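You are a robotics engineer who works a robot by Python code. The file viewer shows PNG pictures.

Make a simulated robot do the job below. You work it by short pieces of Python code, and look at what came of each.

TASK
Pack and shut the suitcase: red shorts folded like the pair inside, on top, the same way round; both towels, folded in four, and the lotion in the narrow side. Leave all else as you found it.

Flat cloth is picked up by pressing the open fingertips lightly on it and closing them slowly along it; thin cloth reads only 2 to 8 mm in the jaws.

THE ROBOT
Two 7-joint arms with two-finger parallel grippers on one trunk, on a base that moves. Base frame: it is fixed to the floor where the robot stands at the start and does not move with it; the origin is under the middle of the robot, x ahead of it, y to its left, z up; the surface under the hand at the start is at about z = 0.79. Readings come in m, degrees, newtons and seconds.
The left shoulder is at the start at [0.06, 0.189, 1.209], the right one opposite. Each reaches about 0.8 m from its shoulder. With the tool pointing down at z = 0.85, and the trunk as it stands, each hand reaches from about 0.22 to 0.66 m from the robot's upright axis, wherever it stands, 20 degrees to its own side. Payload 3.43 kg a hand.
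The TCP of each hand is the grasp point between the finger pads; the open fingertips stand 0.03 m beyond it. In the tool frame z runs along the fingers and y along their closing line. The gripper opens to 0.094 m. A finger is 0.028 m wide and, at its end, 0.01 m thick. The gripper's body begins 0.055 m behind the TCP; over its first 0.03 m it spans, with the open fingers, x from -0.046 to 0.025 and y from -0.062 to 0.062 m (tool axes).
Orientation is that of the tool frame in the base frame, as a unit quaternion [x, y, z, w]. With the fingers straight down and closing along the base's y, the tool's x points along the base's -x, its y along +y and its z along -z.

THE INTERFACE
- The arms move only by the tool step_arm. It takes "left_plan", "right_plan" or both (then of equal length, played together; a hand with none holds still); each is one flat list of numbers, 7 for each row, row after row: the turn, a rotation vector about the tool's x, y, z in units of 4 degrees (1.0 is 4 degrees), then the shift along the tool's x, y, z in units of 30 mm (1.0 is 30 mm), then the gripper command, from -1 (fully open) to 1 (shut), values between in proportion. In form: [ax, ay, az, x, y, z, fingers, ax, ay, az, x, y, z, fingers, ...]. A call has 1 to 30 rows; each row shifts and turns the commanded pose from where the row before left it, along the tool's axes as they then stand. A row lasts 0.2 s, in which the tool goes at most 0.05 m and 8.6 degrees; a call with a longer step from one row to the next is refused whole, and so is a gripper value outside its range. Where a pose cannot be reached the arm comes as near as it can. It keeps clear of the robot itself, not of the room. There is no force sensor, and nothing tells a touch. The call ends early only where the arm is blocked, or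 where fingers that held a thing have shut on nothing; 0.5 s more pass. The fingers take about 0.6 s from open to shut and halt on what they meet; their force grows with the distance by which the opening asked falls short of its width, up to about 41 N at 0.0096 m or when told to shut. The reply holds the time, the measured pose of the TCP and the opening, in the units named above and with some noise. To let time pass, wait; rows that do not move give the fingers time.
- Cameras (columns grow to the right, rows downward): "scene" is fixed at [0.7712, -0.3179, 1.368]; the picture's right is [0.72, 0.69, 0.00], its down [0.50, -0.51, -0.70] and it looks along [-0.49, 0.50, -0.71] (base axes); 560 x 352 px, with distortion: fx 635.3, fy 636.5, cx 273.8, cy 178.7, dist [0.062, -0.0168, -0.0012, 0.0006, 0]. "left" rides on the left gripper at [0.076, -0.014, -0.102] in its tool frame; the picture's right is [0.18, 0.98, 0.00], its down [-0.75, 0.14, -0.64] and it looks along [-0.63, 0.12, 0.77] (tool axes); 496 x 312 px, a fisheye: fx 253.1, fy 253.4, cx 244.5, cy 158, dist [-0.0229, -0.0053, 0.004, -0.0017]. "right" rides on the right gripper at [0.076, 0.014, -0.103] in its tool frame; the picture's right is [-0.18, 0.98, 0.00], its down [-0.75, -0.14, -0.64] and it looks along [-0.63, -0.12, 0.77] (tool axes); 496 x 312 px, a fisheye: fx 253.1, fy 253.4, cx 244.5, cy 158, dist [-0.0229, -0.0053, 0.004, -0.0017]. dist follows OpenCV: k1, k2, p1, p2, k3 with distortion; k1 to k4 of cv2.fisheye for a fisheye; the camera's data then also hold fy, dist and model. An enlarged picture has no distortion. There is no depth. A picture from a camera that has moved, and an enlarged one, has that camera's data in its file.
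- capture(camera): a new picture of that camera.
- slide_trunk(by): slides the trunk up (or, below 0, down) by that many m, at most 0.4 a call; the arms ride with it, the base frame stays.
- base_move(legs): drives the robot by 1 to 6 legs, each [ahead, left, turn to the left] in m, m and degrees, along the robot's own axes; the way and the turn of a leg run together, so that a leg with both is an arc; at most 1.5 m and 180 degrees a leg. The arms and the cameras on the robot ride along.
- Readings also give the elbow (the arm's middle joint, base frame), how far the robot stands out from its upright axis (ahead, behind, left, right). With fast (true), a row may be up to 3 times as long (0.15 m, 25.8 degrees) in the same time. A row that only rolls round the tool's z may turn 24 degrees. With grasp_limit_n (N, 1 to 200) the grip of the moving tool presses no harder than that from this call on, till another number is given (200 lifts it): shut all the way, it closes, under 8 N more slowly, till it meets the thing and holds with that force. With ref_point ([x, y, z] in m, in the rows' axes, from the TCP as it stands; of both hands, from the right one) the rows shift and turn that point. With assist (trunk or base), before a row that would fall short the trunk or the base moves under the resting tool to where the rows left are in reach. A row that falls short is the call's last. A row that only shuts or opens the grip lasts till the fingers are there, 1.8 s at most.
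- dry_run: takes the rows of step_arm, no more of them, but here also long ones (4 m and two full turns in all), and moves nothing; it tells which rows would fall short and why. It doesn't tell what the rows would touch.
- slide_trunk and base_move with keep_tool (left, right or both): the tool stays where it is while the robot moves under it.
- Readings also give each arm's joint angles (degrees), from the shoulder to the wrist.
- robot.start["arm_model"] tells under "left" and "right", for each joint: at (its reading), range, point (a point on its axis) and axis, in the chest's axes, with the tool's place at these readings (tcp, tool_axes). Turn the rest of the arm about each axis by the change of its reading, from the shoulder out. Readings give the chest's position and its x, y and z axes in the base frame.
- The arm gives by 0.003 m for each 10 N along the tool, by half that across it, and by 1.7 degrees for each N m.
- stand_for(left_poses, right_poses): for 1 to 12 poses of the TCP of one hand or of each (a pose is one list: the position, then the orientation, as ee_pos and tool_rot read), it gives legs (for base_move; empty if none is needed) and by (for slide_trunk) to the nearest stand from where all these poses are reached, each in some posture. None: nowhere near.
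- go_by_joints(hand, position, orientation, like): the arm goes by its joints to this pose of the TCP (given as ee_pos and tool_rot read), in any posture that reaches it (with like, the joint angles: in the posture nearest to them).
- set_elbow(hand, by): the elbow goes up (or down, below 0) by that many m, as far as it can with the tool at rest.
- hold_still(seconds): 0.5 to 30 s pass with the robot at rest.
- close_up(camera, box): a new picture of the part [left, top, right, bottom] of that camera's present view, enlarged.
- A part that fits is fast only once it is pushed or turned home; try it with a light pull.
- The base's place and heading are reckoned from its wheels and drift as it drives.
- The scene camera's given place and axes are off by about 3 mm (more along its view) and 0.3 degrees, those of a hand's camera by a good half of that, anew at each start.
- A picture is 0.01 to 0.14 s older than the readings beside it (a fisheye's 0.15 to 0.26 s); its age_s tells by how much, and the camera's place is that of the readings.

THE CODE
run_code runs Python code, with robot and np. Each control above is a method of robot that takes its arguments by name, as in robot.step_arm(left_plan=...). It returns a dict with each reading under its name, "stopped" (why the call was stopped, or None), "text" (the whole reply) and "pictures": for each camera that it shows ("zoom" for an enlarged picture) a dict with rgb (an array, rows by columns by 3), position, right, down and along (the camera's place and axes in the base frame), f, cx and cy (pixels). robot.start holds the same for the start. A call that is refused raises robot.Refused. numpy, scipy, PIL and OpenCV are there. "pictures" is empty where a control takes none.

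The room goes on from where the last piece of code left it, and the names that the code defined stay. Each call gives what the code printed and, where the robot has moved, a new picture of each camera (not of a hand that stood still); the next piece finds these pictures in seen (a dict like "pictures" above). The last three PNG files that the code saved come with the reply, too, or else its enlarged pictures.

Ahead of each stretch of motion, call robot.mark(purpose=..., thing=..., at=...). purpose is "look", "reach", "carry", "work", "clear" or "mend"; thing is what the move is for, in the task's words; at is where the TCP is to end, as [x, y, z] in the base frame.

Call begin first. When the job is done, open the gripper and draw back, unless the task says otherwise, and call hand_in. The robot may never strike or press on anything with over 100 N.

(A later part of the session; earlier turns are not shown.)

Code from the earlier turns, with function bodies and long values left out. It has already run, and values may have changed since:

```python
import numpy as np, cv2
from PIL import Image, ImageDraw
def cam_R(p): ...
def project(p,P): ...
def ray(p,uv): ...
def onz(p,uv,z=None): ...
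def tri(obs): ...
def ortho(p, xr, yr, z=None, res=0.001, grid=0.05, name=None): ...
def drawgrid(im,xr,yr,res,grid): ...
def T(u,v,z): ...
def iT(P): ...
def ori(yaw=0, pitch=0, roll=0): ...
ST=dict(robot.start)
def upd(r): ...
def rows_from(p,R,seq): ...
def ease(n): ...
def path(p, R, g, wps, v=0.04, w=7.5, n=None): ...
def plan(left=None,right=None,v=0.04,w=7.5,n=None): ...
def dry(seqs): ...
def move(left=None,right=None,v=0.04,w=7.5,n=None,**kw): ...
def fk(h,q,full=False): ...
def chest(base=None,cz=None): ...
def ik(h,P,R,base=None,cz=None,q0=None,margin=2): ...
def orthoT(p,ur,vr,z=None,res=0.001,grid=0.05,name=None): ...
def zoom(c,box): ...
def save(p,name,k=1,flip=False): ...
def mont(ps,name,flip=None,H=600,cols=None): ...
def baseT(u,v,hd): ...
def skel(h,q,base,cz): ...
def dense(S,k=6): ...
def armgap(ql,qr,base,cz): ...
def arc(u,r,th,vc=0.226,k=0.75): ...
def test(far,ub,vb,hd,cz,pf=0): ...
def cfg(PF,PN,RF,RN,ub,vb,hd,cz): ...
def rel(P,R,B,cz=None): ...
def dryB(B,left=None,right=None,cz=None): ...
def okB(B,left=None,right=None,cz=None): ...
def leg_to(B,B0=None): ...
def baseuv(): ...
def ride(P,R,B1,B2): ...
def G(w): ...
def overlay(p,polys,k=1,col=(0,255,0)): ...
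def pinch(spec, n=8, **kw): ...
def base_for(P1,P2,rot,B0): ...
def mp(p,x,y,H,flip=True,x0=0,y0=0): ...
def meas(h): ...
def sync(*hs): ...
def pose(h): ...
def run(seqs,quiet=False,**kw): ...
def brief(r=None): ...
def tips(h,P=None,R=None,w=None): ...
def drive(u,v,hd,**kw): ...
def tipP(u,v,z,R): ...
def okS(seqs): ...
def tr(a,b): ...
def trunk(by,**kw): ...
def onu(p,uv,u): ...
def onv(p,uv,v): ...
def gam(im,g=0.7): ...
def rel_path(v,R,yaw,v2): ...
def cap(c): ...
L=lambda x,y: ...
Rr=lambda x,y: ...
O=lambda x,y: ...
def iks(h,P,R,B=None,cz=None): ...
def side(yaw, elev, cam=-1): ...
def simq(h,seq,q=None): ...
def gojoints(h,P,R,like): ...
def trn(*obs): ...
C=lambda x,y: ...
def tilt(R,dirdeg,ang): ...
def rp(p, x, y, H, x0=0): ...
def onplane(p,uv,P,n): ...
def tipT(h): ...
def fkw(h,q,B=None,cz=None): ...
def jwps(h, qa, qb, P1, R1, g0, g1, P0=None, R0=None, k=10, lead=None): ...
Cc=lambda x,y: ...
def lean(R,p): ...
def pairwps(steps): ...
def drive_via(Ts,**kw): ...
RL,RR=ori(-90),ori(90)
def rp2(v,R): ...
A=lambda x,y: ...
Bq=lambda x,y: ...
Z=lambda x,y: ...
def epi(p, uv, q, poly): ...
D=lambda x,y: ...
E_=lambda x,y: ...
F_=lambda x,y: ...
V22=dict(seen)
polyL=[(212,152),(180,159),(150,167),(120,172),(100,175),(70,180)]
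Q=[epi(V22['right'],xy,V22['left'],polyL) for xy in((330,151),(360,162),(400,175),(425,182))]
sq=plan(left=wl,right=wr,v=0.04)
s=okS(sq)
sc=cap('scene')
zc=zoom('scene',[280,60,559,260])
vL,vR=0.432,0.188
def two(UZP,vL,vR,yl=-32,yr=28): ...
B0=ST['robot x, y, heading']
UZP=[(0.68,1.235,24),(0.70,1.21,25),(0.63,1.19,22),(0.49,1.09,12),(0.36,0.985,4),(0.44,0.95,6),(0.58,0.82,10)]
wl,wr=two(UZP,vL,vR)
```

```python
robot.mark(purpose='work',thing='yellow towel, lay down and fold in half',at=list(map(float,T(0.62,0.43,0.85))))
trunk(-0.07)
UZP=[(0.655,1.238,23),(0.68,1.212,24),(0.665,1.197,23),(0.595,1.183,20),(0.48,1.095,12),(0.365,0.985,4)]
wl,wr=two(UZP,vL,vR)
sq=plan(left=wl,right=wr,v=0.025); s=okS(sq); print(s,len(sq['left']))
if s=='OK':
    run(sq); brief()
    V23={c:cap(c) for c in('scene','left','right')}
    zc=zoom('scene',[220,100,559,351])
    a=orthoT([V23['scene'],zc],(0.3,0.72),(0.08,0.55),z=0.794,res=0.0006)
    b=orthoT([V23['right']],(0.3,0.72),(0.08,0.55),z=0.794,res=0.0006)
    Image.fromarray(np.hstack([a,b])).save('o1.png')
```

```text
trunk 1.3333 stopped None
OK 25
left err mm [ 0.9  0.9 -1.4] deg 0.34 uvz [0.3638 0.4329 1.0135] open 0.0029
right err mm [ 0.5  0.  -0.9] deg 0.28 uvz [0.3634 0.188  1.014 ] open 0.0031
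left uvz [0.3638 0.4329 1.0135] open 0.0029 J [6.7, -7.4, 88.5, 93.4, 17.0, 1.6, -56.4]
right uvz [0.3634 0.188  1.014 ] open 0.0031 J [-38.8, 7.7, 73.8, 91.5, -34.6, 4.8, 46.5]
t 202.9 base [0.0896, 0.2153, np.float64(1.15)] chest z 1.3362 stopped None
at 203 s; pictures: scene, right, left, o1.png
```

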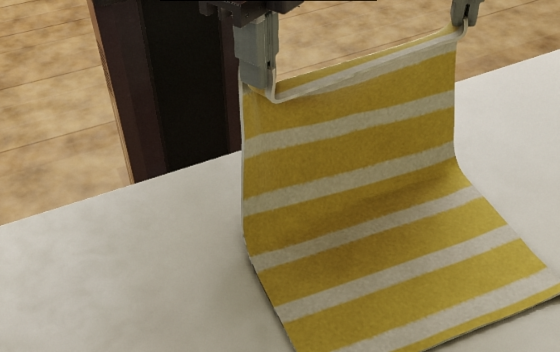

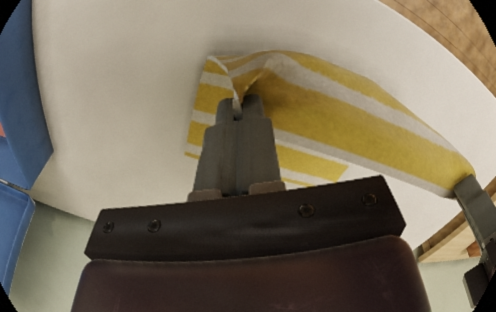

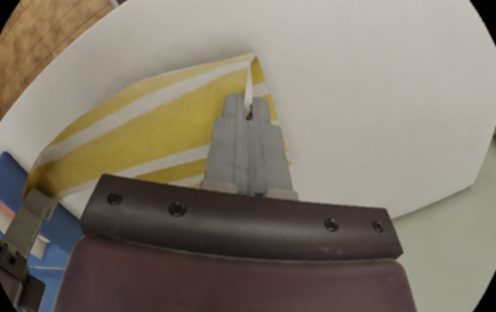

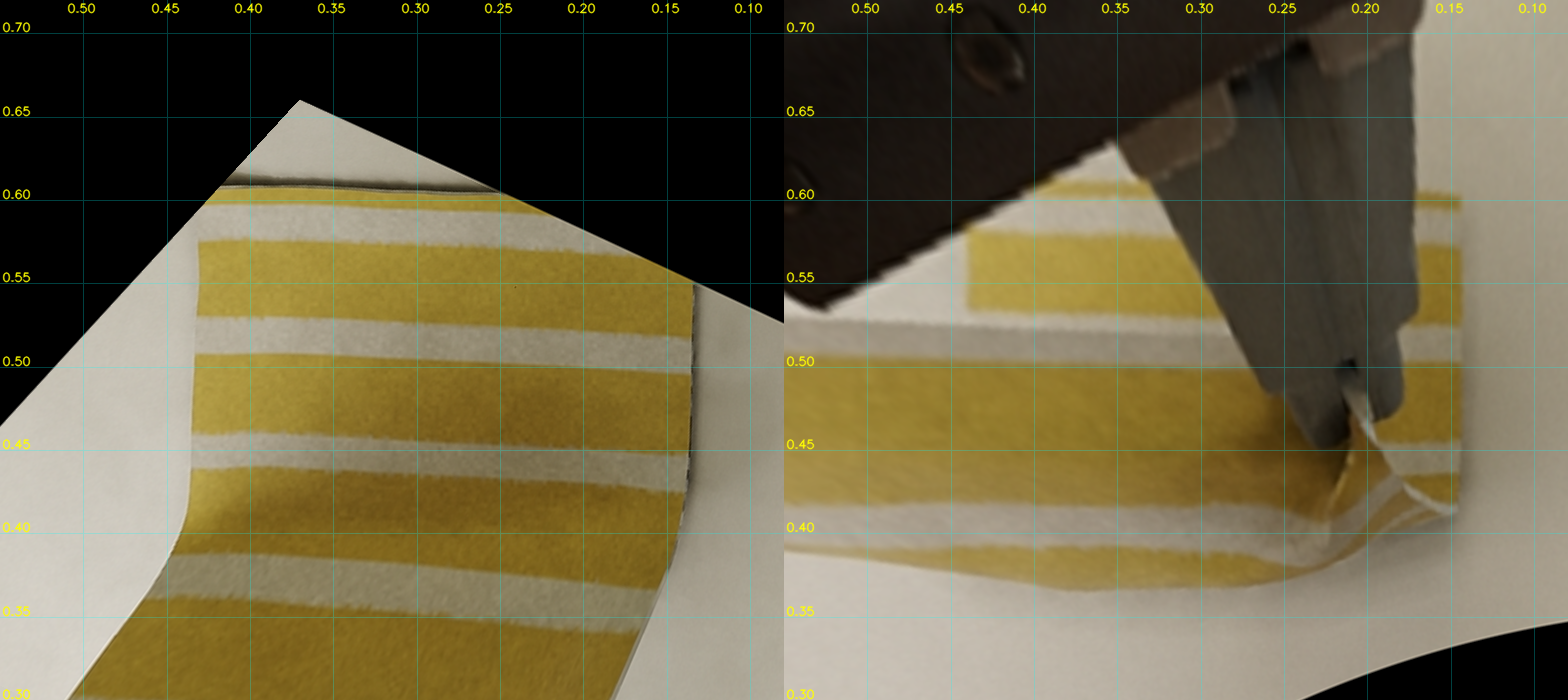

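```python
RLe,RRe=lean(ori(-44),6),lean(ori(5),6)
wl=[(tipP(0.45,0.429,0.958,lean(ori(-36),5)),lean(ori(-36),5),None),(tipP(0.535,0.425,0.898,RLe),RLe,None),(tipP(0.583,0.423,0.84,RLe),RLe,None),(tipP(0.599,0.422,0.812,RLe),RLe,None)]
wr=[(tipP(0.447,0.184,0.958,lean(ori(18),5)),lean(ori(18),5),None),(tipP(0.528,0.178,0.898,RRe),RRe,None),(tipP(0.575,0.175,0.842,RRe),RRe,None),(tipP(0.59,0.173,0.815,RRe),RRe,None)]
sq=plan(left=wl,right=wr,v=0.024); s=okS(sq); print(s,len(sq['left']))
if s=='OK':
    run(sq); brief()
    za=zoom('left',[170,0,330,160]); zb=zoom('right',[150,0,310,160]); mont([za,zb],'m1.png',[1,1],H=560)
```

```text
OK 14
left err mm [ 1.3  0.2 -2.3] deg 0.4 uvz [0.5972 0.4222 0.8395] open 0.0029
right err mm [ 1.  -0.3 -1.5] deg 0.24 uvz [0.5878 0.1727 0.8433] open 0.0032
left uvz [0.5972 0.4222 0.8395] open 0.0029 J [1.3, 78.1, 29.2, 52.0, 1.4, 14.3, -47.4]
right uvz [0.5878 0.1727 0.8433] open 0.0032 J [-18.5, 81.1, 21.9, 55.6, -7.7, 15.9, 21.8]
t 206.1 base [0.0896, 0.2153, np.float64(1.15)] chest z 1.3329 stopped None
at 206 s; pictures: scene, right, left, m1.png
```

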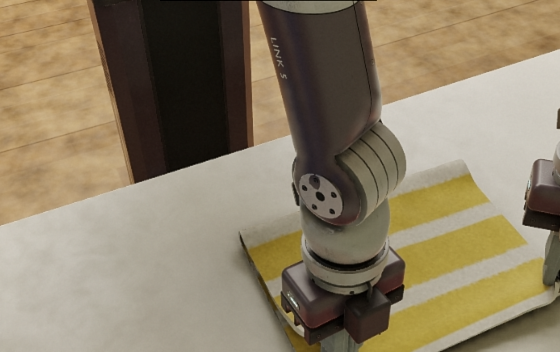

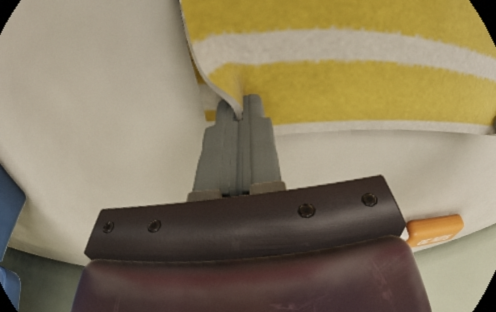

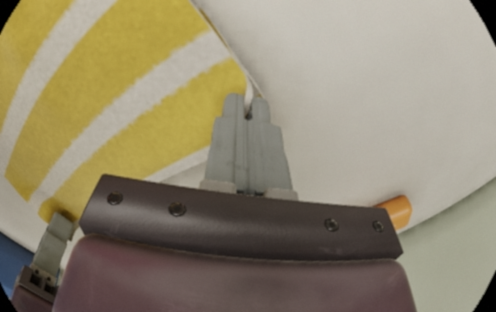

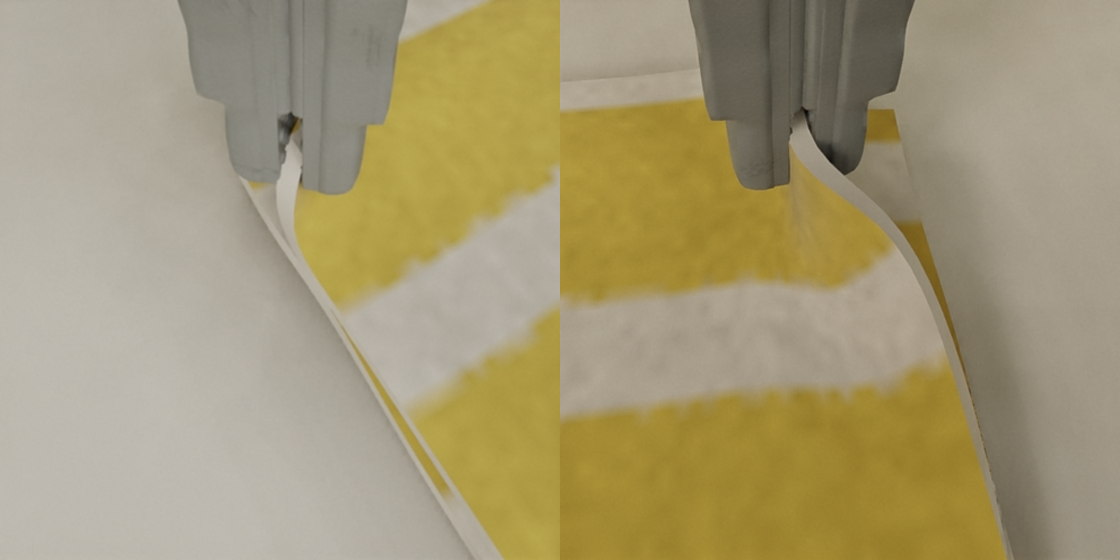

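```python
B0=ST['robot x, y, heading']; B2=baseT(0.145,0.0,50)
wl=[(tipP(0.606,0.429,0.815,RLe),RLe,G(0.03)),(tipP(0.618,0.44,0.84,RLe),RLe,G(0.034)),(tipP(0.615,0.435,0.87,RLe),RLe,G(0.04))]
wr=[(tipP(0.59,0.162,0.818,RRe),RRe,G(0.03)),(tipP(0.592,0.142,0.84,RRe),RRe,G(0.034)),(tipP(0.59,0.135,0.87,RRe),RRe,G(0.04))]
a=plan(left=wl,right=wr,v=0.012,n=6)
pl,pr=ride(T(0.425,0.294,0.99),ori(-2),B2,B0),ride(T(0.582,0.28,0.99),ori(172),B2,B0); print(iT(pl[0]),iT(pr[0]))
b={'left':path(*a['left'][-1],[(T(0.54,0.33,0.97),ori(-47),G(0.06)),(pl[0],pl[1],G(0.064))],w=8,n=16),'right':path(*a['right'][-1],[(T(0.585,0.08,0.97),ori(70),G(0.06)),(pr[0],pr[1],G(0.064))],w=8,n=16)}
sq={h:a[h]+b[h] for h in a}; s=okS(sq); print(s)
print(okB(B2,left=[(T(0.425,0.294,z),ori(-2)) for z in (1.0,0.82,1.05)],right=[(T(0.45,0.1,1.0),ori(100)),(T(0.578,0.289,0.82),ori(178)),(T(0.578,0.289,1.05),ori(178))]))
if s=='OK':
    robot.mark(purpose='clear',thing='yellow towel',at=list(map(float,pl[0])))
    run(sq); brief()
    zc=zoom('scene',[220,100,559,351]); a_=orthoT([zc],(0.3,0.68),(0.08,0.55),z=0.80,res=0.0006,name='o1.png')
```

```text
[0.495277   0.19790197 0.99      ] [0.58803957 0.07046529 0.99      ]
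OK
OK
left err mm [ 1.2 -0.3 -1.4] deg 0.15 uvz [0.4965 0.1976 0.9886] open 0.0629
right err mm [ 0.6 -0.1 -0.7] deg 0.2 uvz [0.5887 0.0704 0.9893] open 0.0642
left uvz [0.4965 0.1976 0.9886] open 0.0629 J [-31.9, 45.2, 35.8, 78.3, -0.5, 20.6, -19.4]
right uvz [0.5887 0.0704 0.9893] open 0.0642 J [-4.8, 53.5, 24.2, 77.9, -0.2, 24.4, -116.9]
t 211.8 base [0.0896, 0.2153, np.float64(1.15)] chest z 1.333 stopped None
at 212 s; pictures: scene, right, left, o1.png
```

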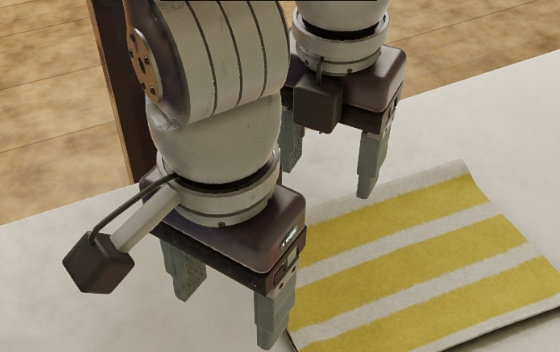

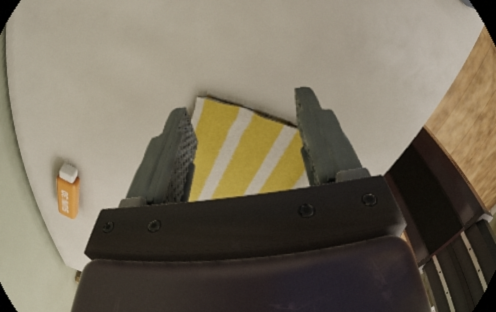

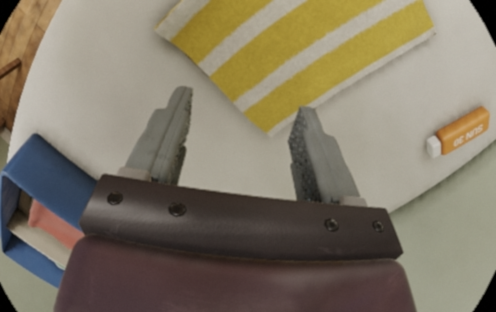

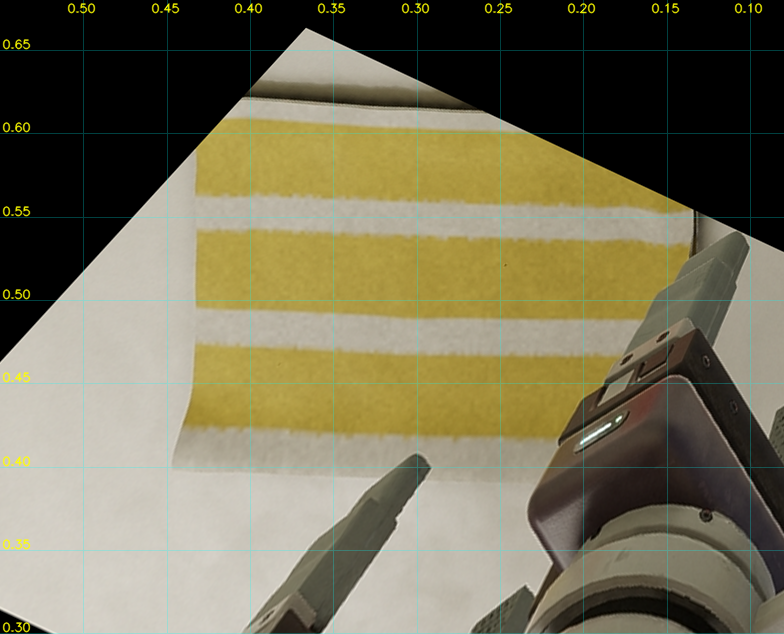

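```python
robot.mark(purpose='reach',thing='yellow towel, middle line for the second fold',at=list(map(float,T(0.585,0.29,0.825))))
r=drive(0.15,0.005,50)
if not r['stopped']:
    sq=plan(left=[(T(0.437,0.292,0.89),ori(-1),G(0.064))],right=[(T(0.585,0.290,0.89),ori(179),G(0.064))],v=0.03); s=okS(sq); print(s)
    if s=='OK': run(sq)
brief()
V24={c:cap(c) for c in('left','right')}
a_=orthoT([V24['left']],(0.36,0.68),(0.08,0.50),z=0.80,res=0.0006); b_=orthoT([V24['right']],(0.36,0.68),(0.08,0.50),z=0.80,res=0.0006)
Image.fromarray(np.hstack([a_,b_])).save('o1.png')
```

```text
leg [-3.7000e-02 -2.2200e-01  4.8853e+01] now [0.1543, -0.0007, np.float64(50.05)] dt 2.7 stopped None
OK
left err mm [ 0.7 -0.8  0. ] deg 0.34 uvz [0.4377 0.2912 0.89  ] open 0.0629
right err mm [ 1.  -0.9 -0.8] deg 0.4 uvz [0.586  0.2891 0.8892] open 0.0642
left uvz [0.4377 0.2912 0.89  ] open 0.0629 J [-32.0, 63.7, 34.8, 65.0, 0.4, 16.5, -19.2]
right uvz [0.586  0.2891 0.8892] open 0.0642 J [-6.3, 72.1, 22.7, 63.4, 0.5, 21.6, -123.3]
t 215.9 base [0.1541, -0.0007, np.float64(49.95)] chest z 1.3329 stopped None
at 216 s; pictures: scene, right, left, o1.png
```

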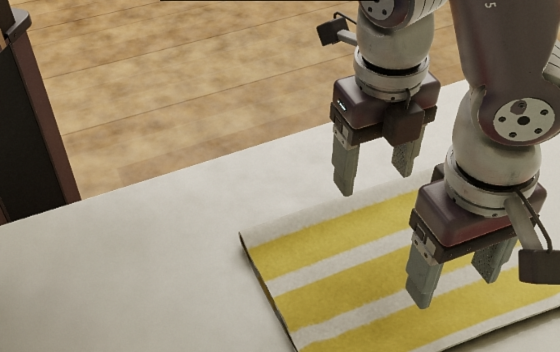

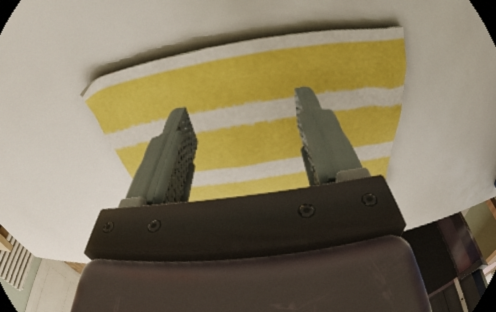

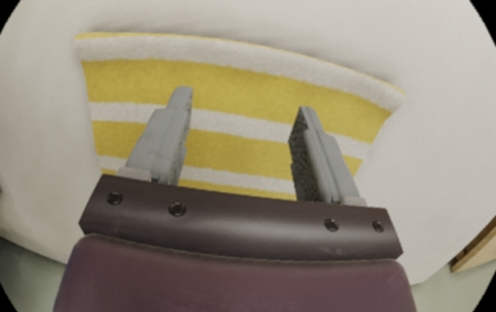

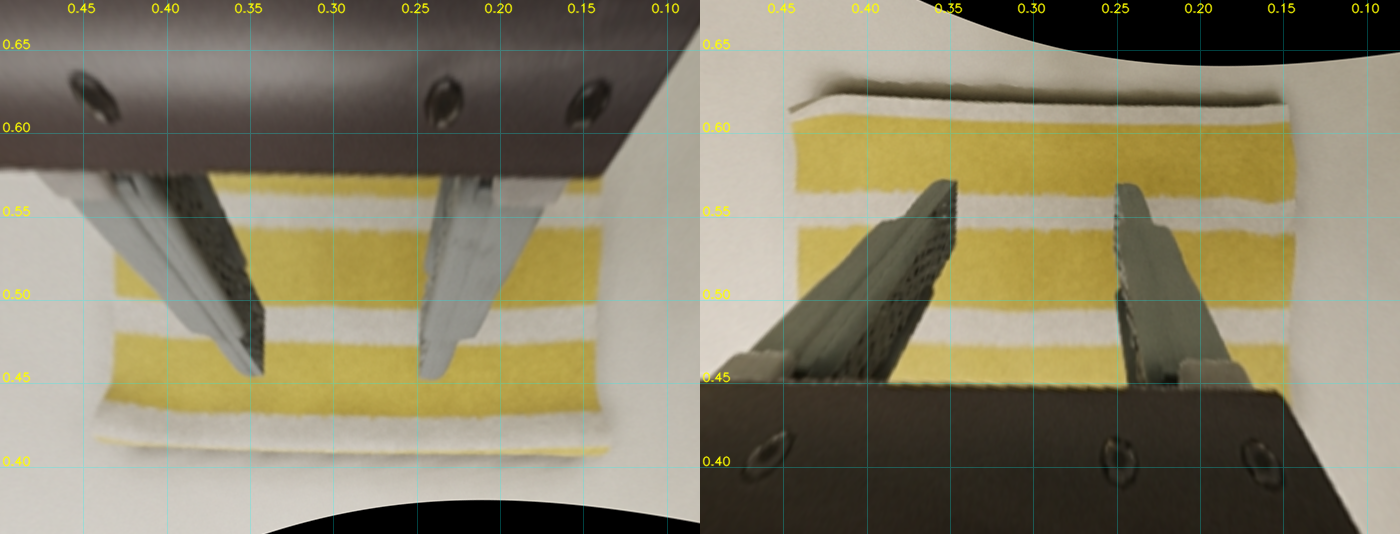

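```python
r=move(left=[(T(0.439,0.290,0.85),ori(0),None),(T(0.439,0.290,0.8205),None,None)],right=[(T(0.585,0.295,0.85),ori(180),None),(T(0.585,0.295,0.8245),None,None)],v=0.015)
dz={h:meas(h)[0][2]-pose(h)[0][2] for h in('left','right')}; print(dz)
if not r['stopped'] and min(dz.values())>0.0012:
    r=pinch({h:T(0,0,dz[h]-0.003) for h in dz},n=10)
za=zoom('left',[170,10,320,160]); zb=zoom('right',[170,10,320,160]); mont([za,zb],'m1.png',[1,1],H=500)
```

```text
left err mm [ 0.3 -0.7  3.9] deg 0.36 uvz [0.4393 0.2893 0.8244] open 0.0629
right err mm [ 0.8 -0.4  3.2] deg 0.5 uvz [0.5858 0.2946 0.8277] open 0.0641
{'left': np.float64(0.0039000000000000146), 'right': np.float64(0.0031999999999999806)}
left err mm [ 1.6 -0.4  4.2] deg 0.48 uvz [0.4406 0.2896 0.8256] open 0.0096
right err mm [1.2 1.1 3.6] deg 0.26 uvz [0.5862 0.2961 0.8283] open 0.0084
at 221 s; pictures: scene, right, left, m1.png
```

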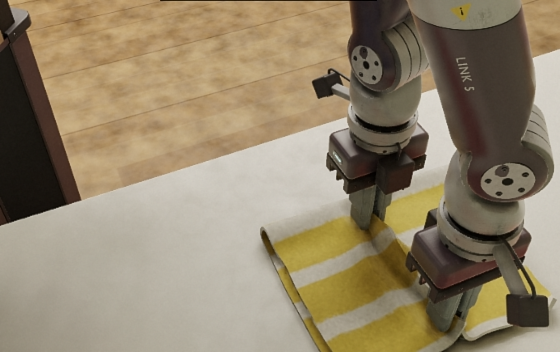

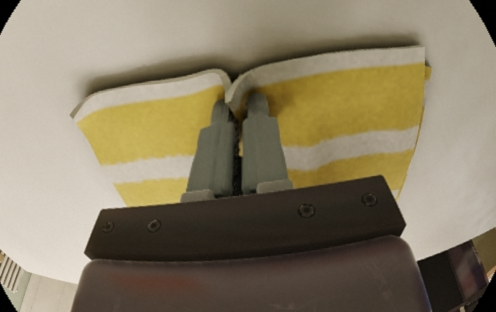

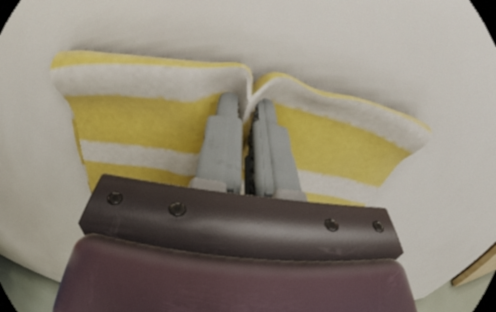

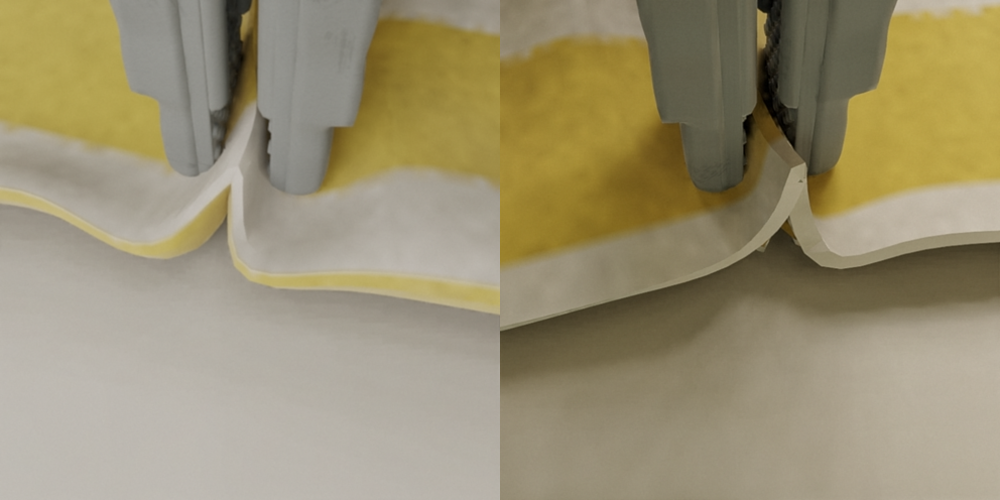

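```python
robot.mark(purpose='carry',thing='yellow towel, folded in four, to the narrow side',at=list(map(float,T(0.39,-0.74,0.86))))
r=move(left=[(T(0.439,0.290,0.92),ori(0),None)],right=[(T(0.585,0.295,0.923),ori(180),None)],v=0.02)
za=zoom('left',[160,0,330,150]); zb=zoom('right',[160,0,330,150]); zc=zoom('scene',[330,150,559,351]); mont([za,zb,zc],'m1.png',[1,1,0],H=480)
```

```text
left err mm [ 0.7 -0.7  0.1] deg 0.26 uvz [0.4397 0.2893 0.9201] open 0.0086
right err mm [ 0.1 -0.8  0.1] deg 0.16 uvz [0.5851 0.2942 0.9231] open 0.0083
at 223 s; pictures: scene, right, left, m1.png
```

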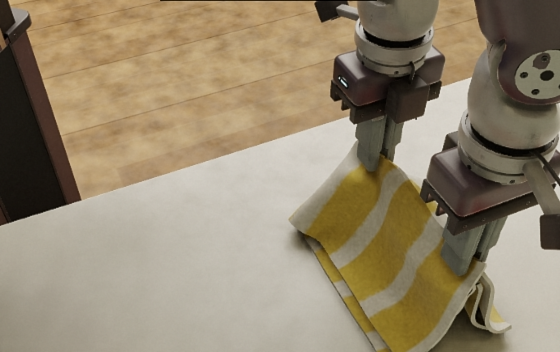

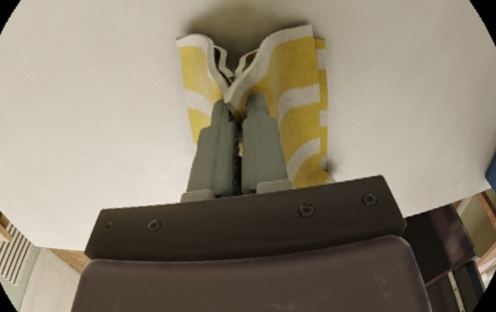

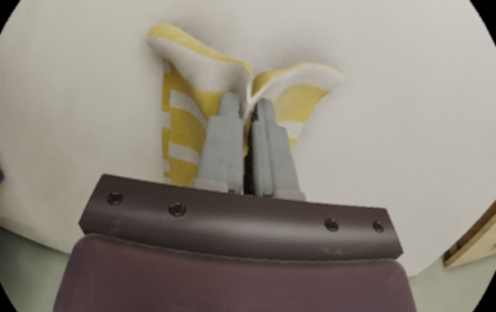

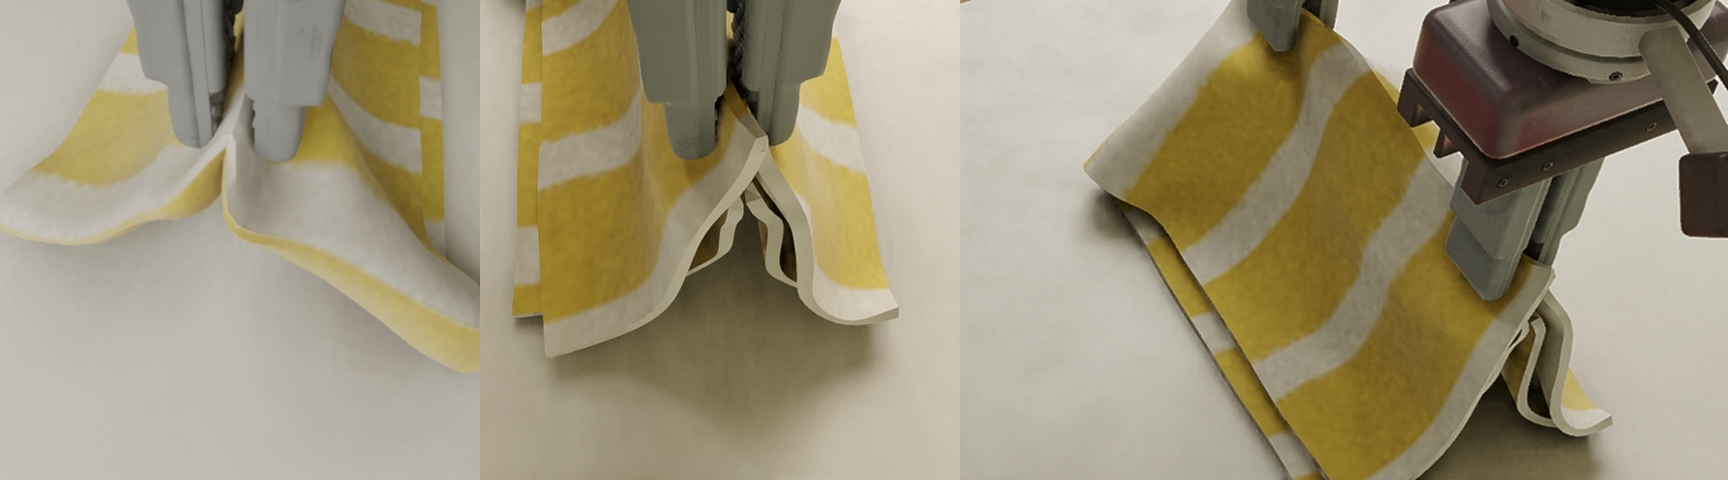

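```python
B0=ST['robot x, y, heading']; BP=baseT(0.085,-0.51,-4)
SP=float(np.linalg.norm((pose('left')[0]-pose('right')[0])[:2])); print(SP)
cT=ride(T(0.50,-0.668,1.115),ori(0),BP,B0)[0]; c1=iT(cT); a1=-90+baseuv()[2]+4
c0=(iT(pose('left')[0])+iT(pose('right')[0]))/2
st=[(c0+[0,0,0.07],1)]+[((c0+[0,0,0.07])*(1-t)+c1*t,1+(a1-1)*t) for t in (0.25,0.5,0.75,1)]
wl,wr=pairwps(st); sq=plan(left=wl,right=wr,v=0.03); s=okS(sq); print(s,len(sq['left']),c1)
UZ=[(0.58,1.0),(0.60,0.95),(0.52,0.935),(0.45,0.88),(0.388,0.83),(0.375,0.95)]
s2=okB(BP,left=[(tipP(u,-0.596,z,RL),RL) for u,z in UZ],right=[(tipP(u,-0.742,z,RR),RR) for u,z in UZ]); print(s2)
if s=='OK':
    run(sq)
    r=drive_via([(0.09,-0.19,18),(0.08,-0.51,-4)]); brief()
    V25={c:cap(c) for c in('left','right')}
    a_=orthoT([V25['left']],(0.25,0.80),(-0.92,-0.45),z=0.797,res=0.0008); b_=orthoT([V25['right']],(0.25,0.80),(-0.92,-0.45),z=0.797,res=0.0008)
    Image.fromarray(gam(np.hstack([a_,b_]))).save('o1.png')
```

```text
0.14608559134972882
OK 9 [0.5261171  0.24183589 1.115     ]
OK
left err mm [ 0.9 -0.7  0.1] deg 0.57 uvz [0.4679 0.2841 1.1151] open 0.0082
right err mm [ 0.2 -1.5 -0.3] deg 0.4 uvz [0.5854 0.1973 1.1147] open 0.0079
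legs [[-0.161, -0.123, -31.947], [-0.049, -0.318, -22.0]] now [0.0838, -0.5218, np.float64(-3.55)] dt 4.0 stopped None
left uvz [ 0.4974 -0.5978  1.1147] open 0.0079 J [-34.0, 31.7, 28.9, 82.4, 0.1, 36.7, -51.6]
right uvz [ 0.4989 -0.744   1.1151] open 0.0076 J [1.5, 24.7, 27.7, 100.7, 0.4, 26.7, -96.4]
t 229.4 base [0.0838, -0.5218, np.float64(-3.55)] chest z 1.3329 stopped None
at 230 s; pictures: scene, right, left, o1.png
```

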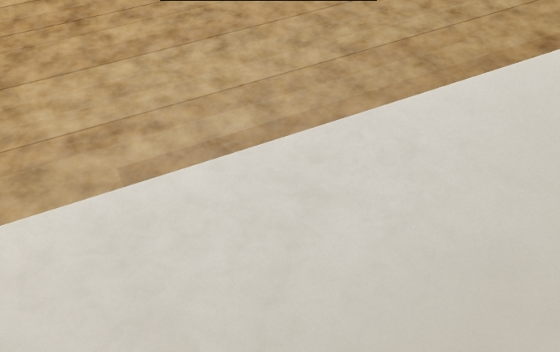

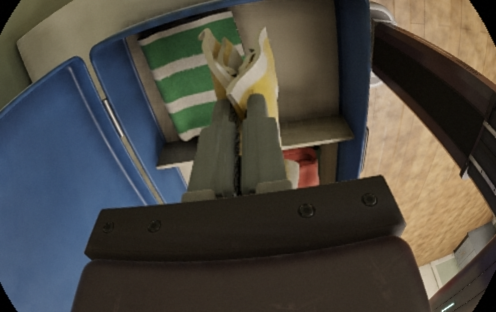

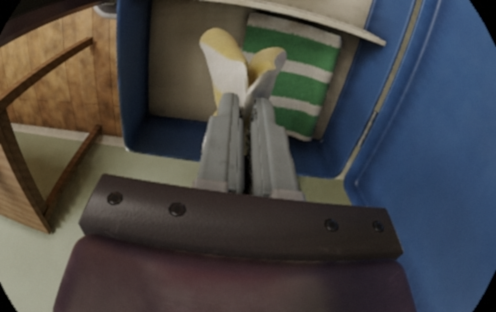

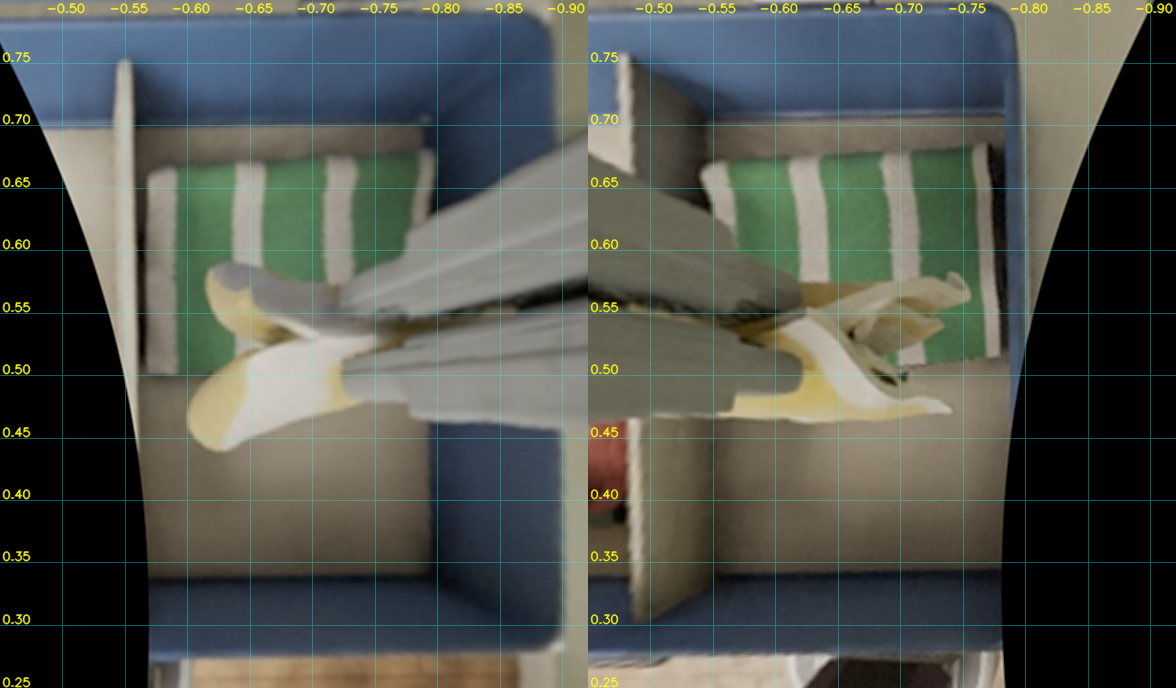

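```python
UZ=[(0.56,1.03),(0.603,0.968),(0.598,0.946),(0.53,0.932),(0.462,0.884),(0.407,0.83)]
RLp,RRp=ori(-89),ori(91)
sq=plan(left=[(tipP(u-0.001,-0.598,z,RLp),RLp,None) for u,z in UZ],right=[(tipP(u+0.001,-0.744,z,RRp),RRp,None) for u,z in UZ],v=0.022); s=okS(sq); print(s,len(sq['left']))
if s=='OK':
    run(sq); brief()
    za=zoom('left',[170,10,460,230]); zb=zoom('right',[30,10,320,230]); mont([gam(za['rgb']),gam(zb['rgb'])],'m1.png',[1,1],H=600)
```

```text
OK 20
left err mm [ 0.4 -1.7  0.3] deg 0.39 uvz [ 0.4064 -0.5997  0.8603] open 0.0079
right err mm [-0.8 -1.9  0.1] deg 0.13 uvz [ 0.4072 -0.7459  0.8601] open 0.0077
left uvz [ 0.4064 -0.5997  0.8603] open 0.0079 J [-43.0, 64.6, 39.9, 67.0, -1.9, 8.6, -40.4]
right uvz [ 0.4072 -0.7459  0.8601] open 0.0077 J [3.1, 60.2, 44.4, 84.2, -0.3, -8.9, -97.5]
t 235.3 base [0.0839, -0.5217, np.float64(-3.55)] chest z 1.3329 stopped None
at 235 s; pictures: scene, right, left, m1.png
```

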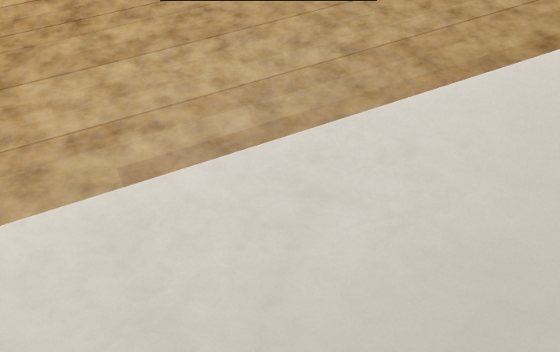

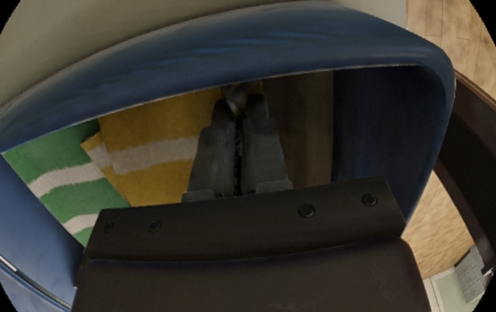

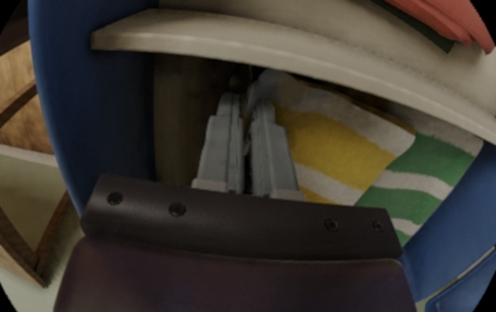

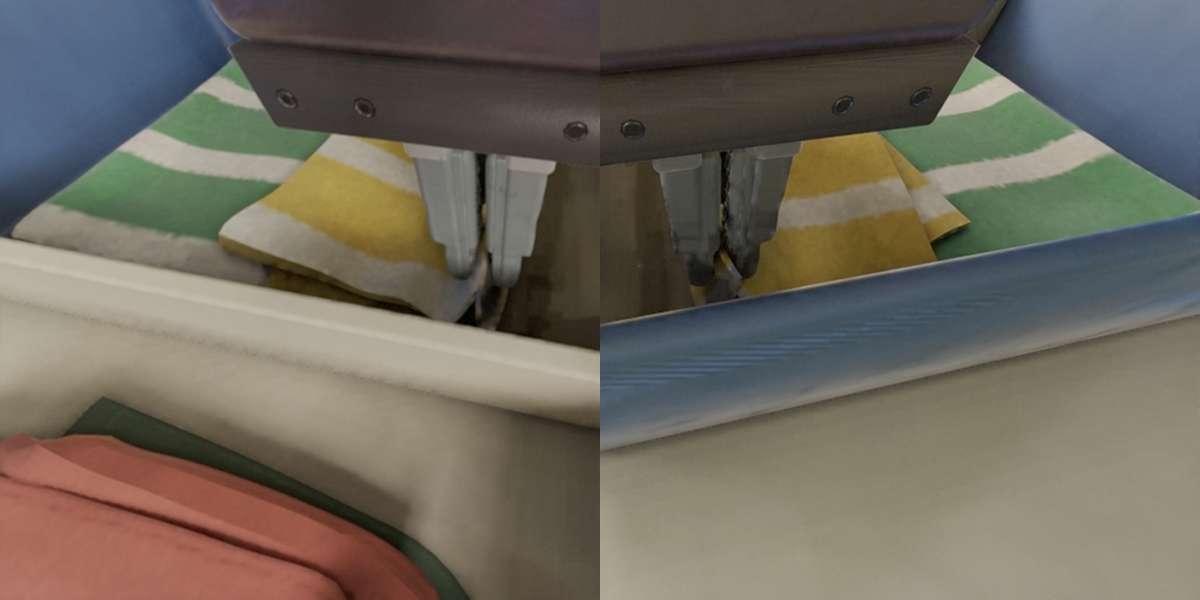

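```python
V26=dict(seen)
print('corner',iT(onz(zb,mp(zb,970,222,600,x0=600),0.818)),'top edge',iT(onz(zb,mp(zb,936,258,600,x0=600),0.825)),iT(onz(zb,mp(zb,880,135,600,x0=600),0.825)))
print('left end top',iT(onz(za,mp(za,220,235,600),0.83)))
z3=zoom('right',[60,105,150,215]); z4=zoom('left',[330,90,440,200]); mont([gam(z3['rgb'],0.6),gam(z4['rgb'],0.6)],'m1.png',[1,1],H=600)
```

```text
corner [ 0.55045054 -0.74011118  0.818     ] top edge [ 0.51268933 -0.76067799  0.825     ] [ 0.53102295 -0.66972831  0.825     ]
left end top [ 0.53716572 -0.58525013  0.83      ]
at 235 s; pictures: m1.png
```

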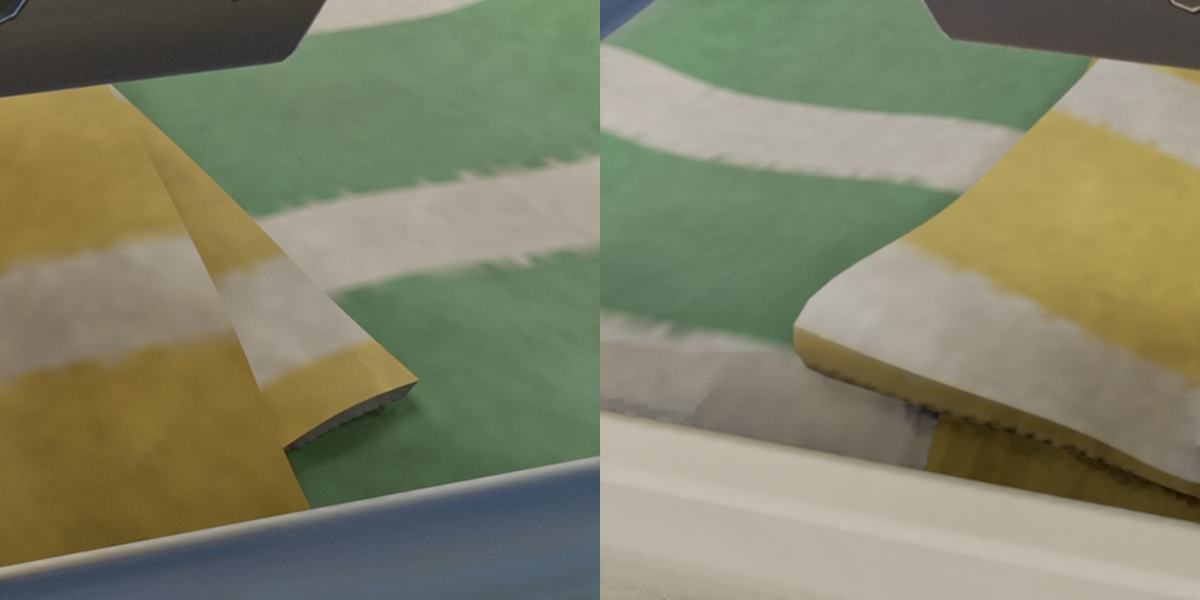

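```python
z5=zoom('right',[40,60,220,220]); z6=zoom('left',[250,50,440,220])
a_=orthoT([V26['left'],z6,z4],(0.36,0.62),(-0.80,-0.54),z=0.822,res=0.0004); b_=orthoT([V26['right'],z5,z3],(0.36,0.62),(-0.80,-0.54),z=0.822,res=0.0004)
Image.fromarray(gam(np.hstack([a_,b_]),0.6)).save('o1.png')
```

```text
at 235 s; pictures: o1.png
```

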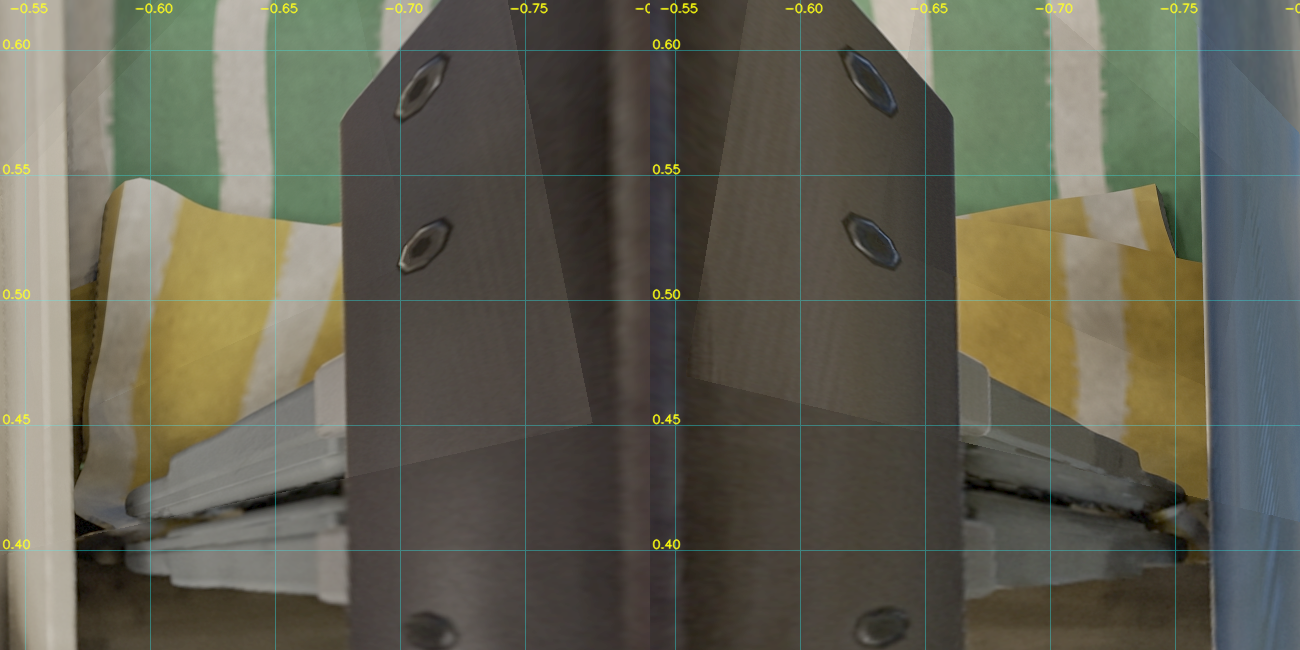

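```python
def shifted(p,d):
    q=dict(p); q['position']=np.array(p['position'])+d; return q
pl_=shifted(V24['left'],T(0.4406-0.4377,0.2896-0.2912,0.8256-0.89)); pr_=shifted(V24['right'],T(0.5862-0.586,0.2961-0.2891,0.8283-0.8892))
print('before near',iT(onz(V24['left'],[(73,38),(404,96)],0.815)).round(3).tolist(),iT(onz(V24['left'],[(90,110),(370,145)],0.80)).round(3).tolist())
print('after near',iT(onz(pl_,[(50,68),(432,130)],0.815)).round(3).tolist(),iT(onz(pl_,[(82,150),(378,186)],0.80)).round(3).tolist())
print('before far',iT(onz(V24['right'],[(81,95),(404,27)],0.803)).round(3).tolist())
print('after far',iT(onz(pr_,[(71,116),(425,46),(431,68)],0.803)).round(3).tolist())
pl2=shifted(V24['left'],T(0.4397-0.4377,0.2893-0.2912,0.9201-0.89)); pr2=shifted(V24['right'],T(0.5851-0.586,0.2942-0.2891,0.9231-0.8892))
print('lift far',iT(onz(pr2,[(177,39),(311,25),(324,39)],0.797)).round(3).tolist())
h1=zoom('left',[200,40,330,170]); save(gam(h1['rgb'],0.55),'m1.png',1.3,flip=True)
```

```text
before near [[0.407, 0.145, 0.815], [0.416, 0.43, 0.815]] [[0.486, 0.143, 0.8], [0.483, 0.431, 0.8]]
after near [[0.411, 0.171, 0.815], [0.415, 0.411, 0.815]] [[0.484, 0.171, 0.8], [0.483, 0.408, 0.8]]
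before far [[0.615, 0.443, 0.803], [0.618, 0.148, 0.803]]
after far [[0.619, 0.414, 0.803], [0.621, 0.178, 0.803], [0.605, 0.171, 0.803]]
lift far [[0.625, 0.35, 0.797], [0.613, 0.228, 0.797], [0.598, 0.217, 0.797]]
at 235 s; pictures: m1.png
```

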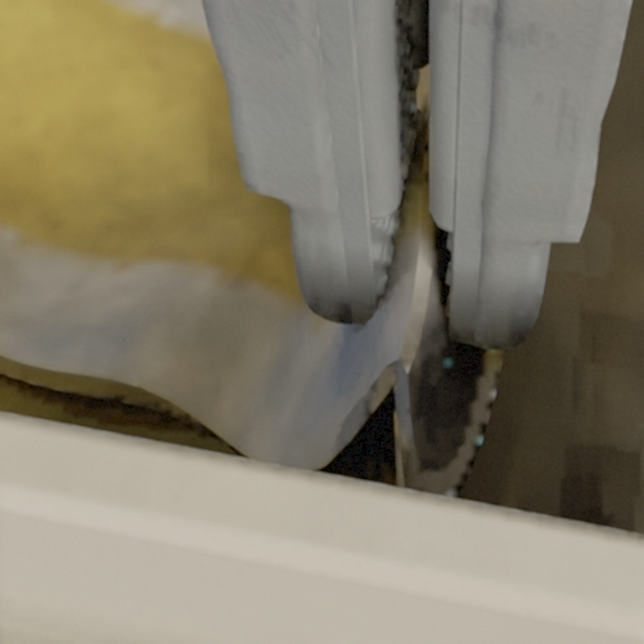

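```python
h2=zoom('right',[200,70,280,130]); im=V25['right']['rgb'][15:125,185:295]
mont([gam(h2['rgb'],0.45),gam(cv2.resize(im,None,fx=6,fy=6,interpolation=cv2.INTER_LANCZOS4),0.8)],'m1.png',[1,1],H=660)
```

```text
at 235 s; pictures: m1.png
```

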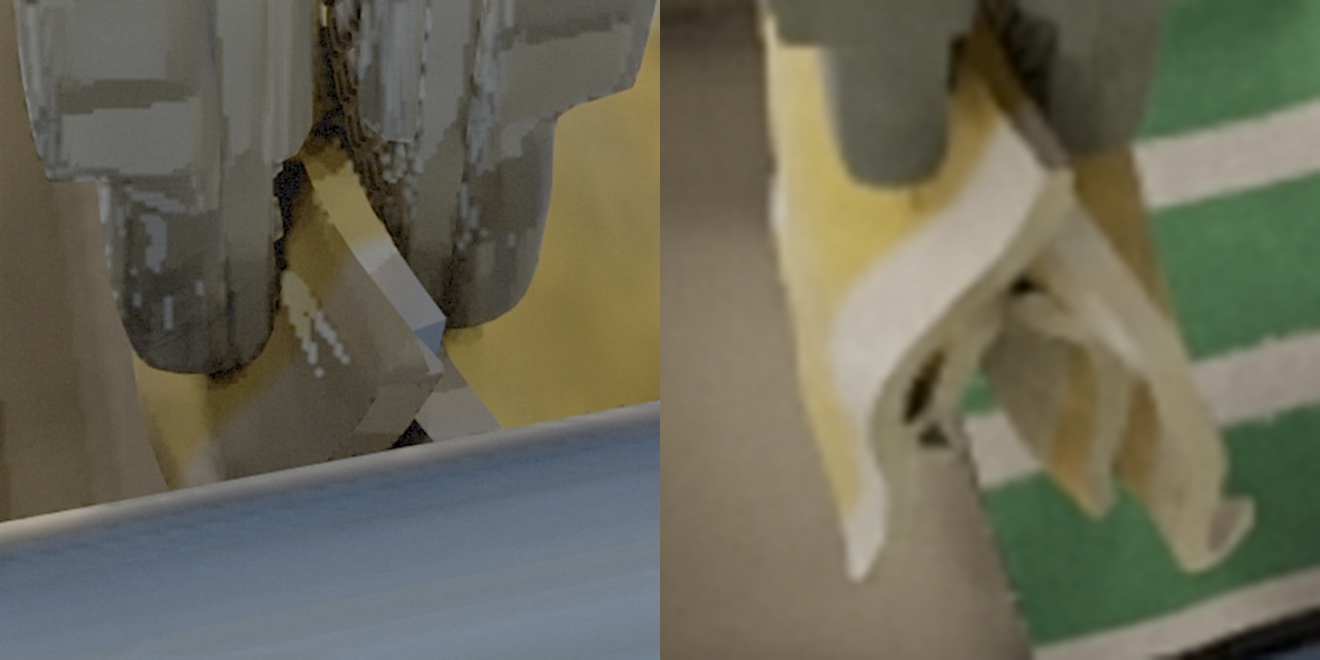

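```python
def rp3(v,R): return [(T(0.405,v,0.864),R,G(0.032)),(T(0.394,v,0.874),R,G(0.036)),(T(0.388,v,0.905),R,G(0.04)),(T(0.39,v,0.96),R,G(0.05))]
a=plan(left=rp3(-0.598,RLp),right=rp3(-0.744,RRp),v=0.012,n=8)
b={'left':path(*a['left'][-1],[(T(0.40,-0.42,1.08),ori(0),G(0.094))],w=8,n=13),'right':path(*a['right'][-1],[(T(0.40,-0.745,1.03),ori(55),G(0.07)),(T(0.385,-0.70,1.07),ori(0),G(0.094))],w=8,n=13)}
sq={h:a[h]+b[h] for h in a}; s=okS(sq); print(s)
if s=='OK':
    robot.mark(purpose='clear',thing='yellow towel',at=list(map(float,T(0.385,-0.70,1.07))))
    run(sq); brief()
    V27={c:cap(c) for c in('left','right')}
    zb=zoom('right',[170,0,350,180]); za=zoom('left',[30,0,190,160])
    a_=orthoT([V27['left'],za],(0.31,0.73),(-0.83,-0.52),z=0.82,res=0.0005); b_=orthoT([V27['right'],zb],(0.31,0.73),(-0.83,-0.52),z=0.82,res=0.0005)
    Image.fromarray(gam(np.hstack([a_,b_]),0.7)).save('o1.png')
```

```text
OK
left err mm [-0.  -1.1  0.3] deg 0.35 uvz [ 0.4    -0.4211  1.0803] open 0.0923
right err mm [-0.7 -2.6  0. ] deg 0.23 uvz [ 0.3843 -0.7026  1.07  ] open 0.0927
left uvz [ 0.4    -0.4211  1.0803] open 0.0923 J [-15.8, 11.2, 46.1, 114.2, -1.6, 8.4, 20.8]
right uvz [ 0.3843 -0.7026  1.07  ] open 0.0927 J [-6.1, 26.9, 25.7, 127.7, 33.9, -0.4, -31.5]
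t 240.2 base [0.0839, -0.5217, np.float64(-3.55)] chest z 1.3357 stopped None
at 240 s; pictures: scene, right, left, o1.png
```

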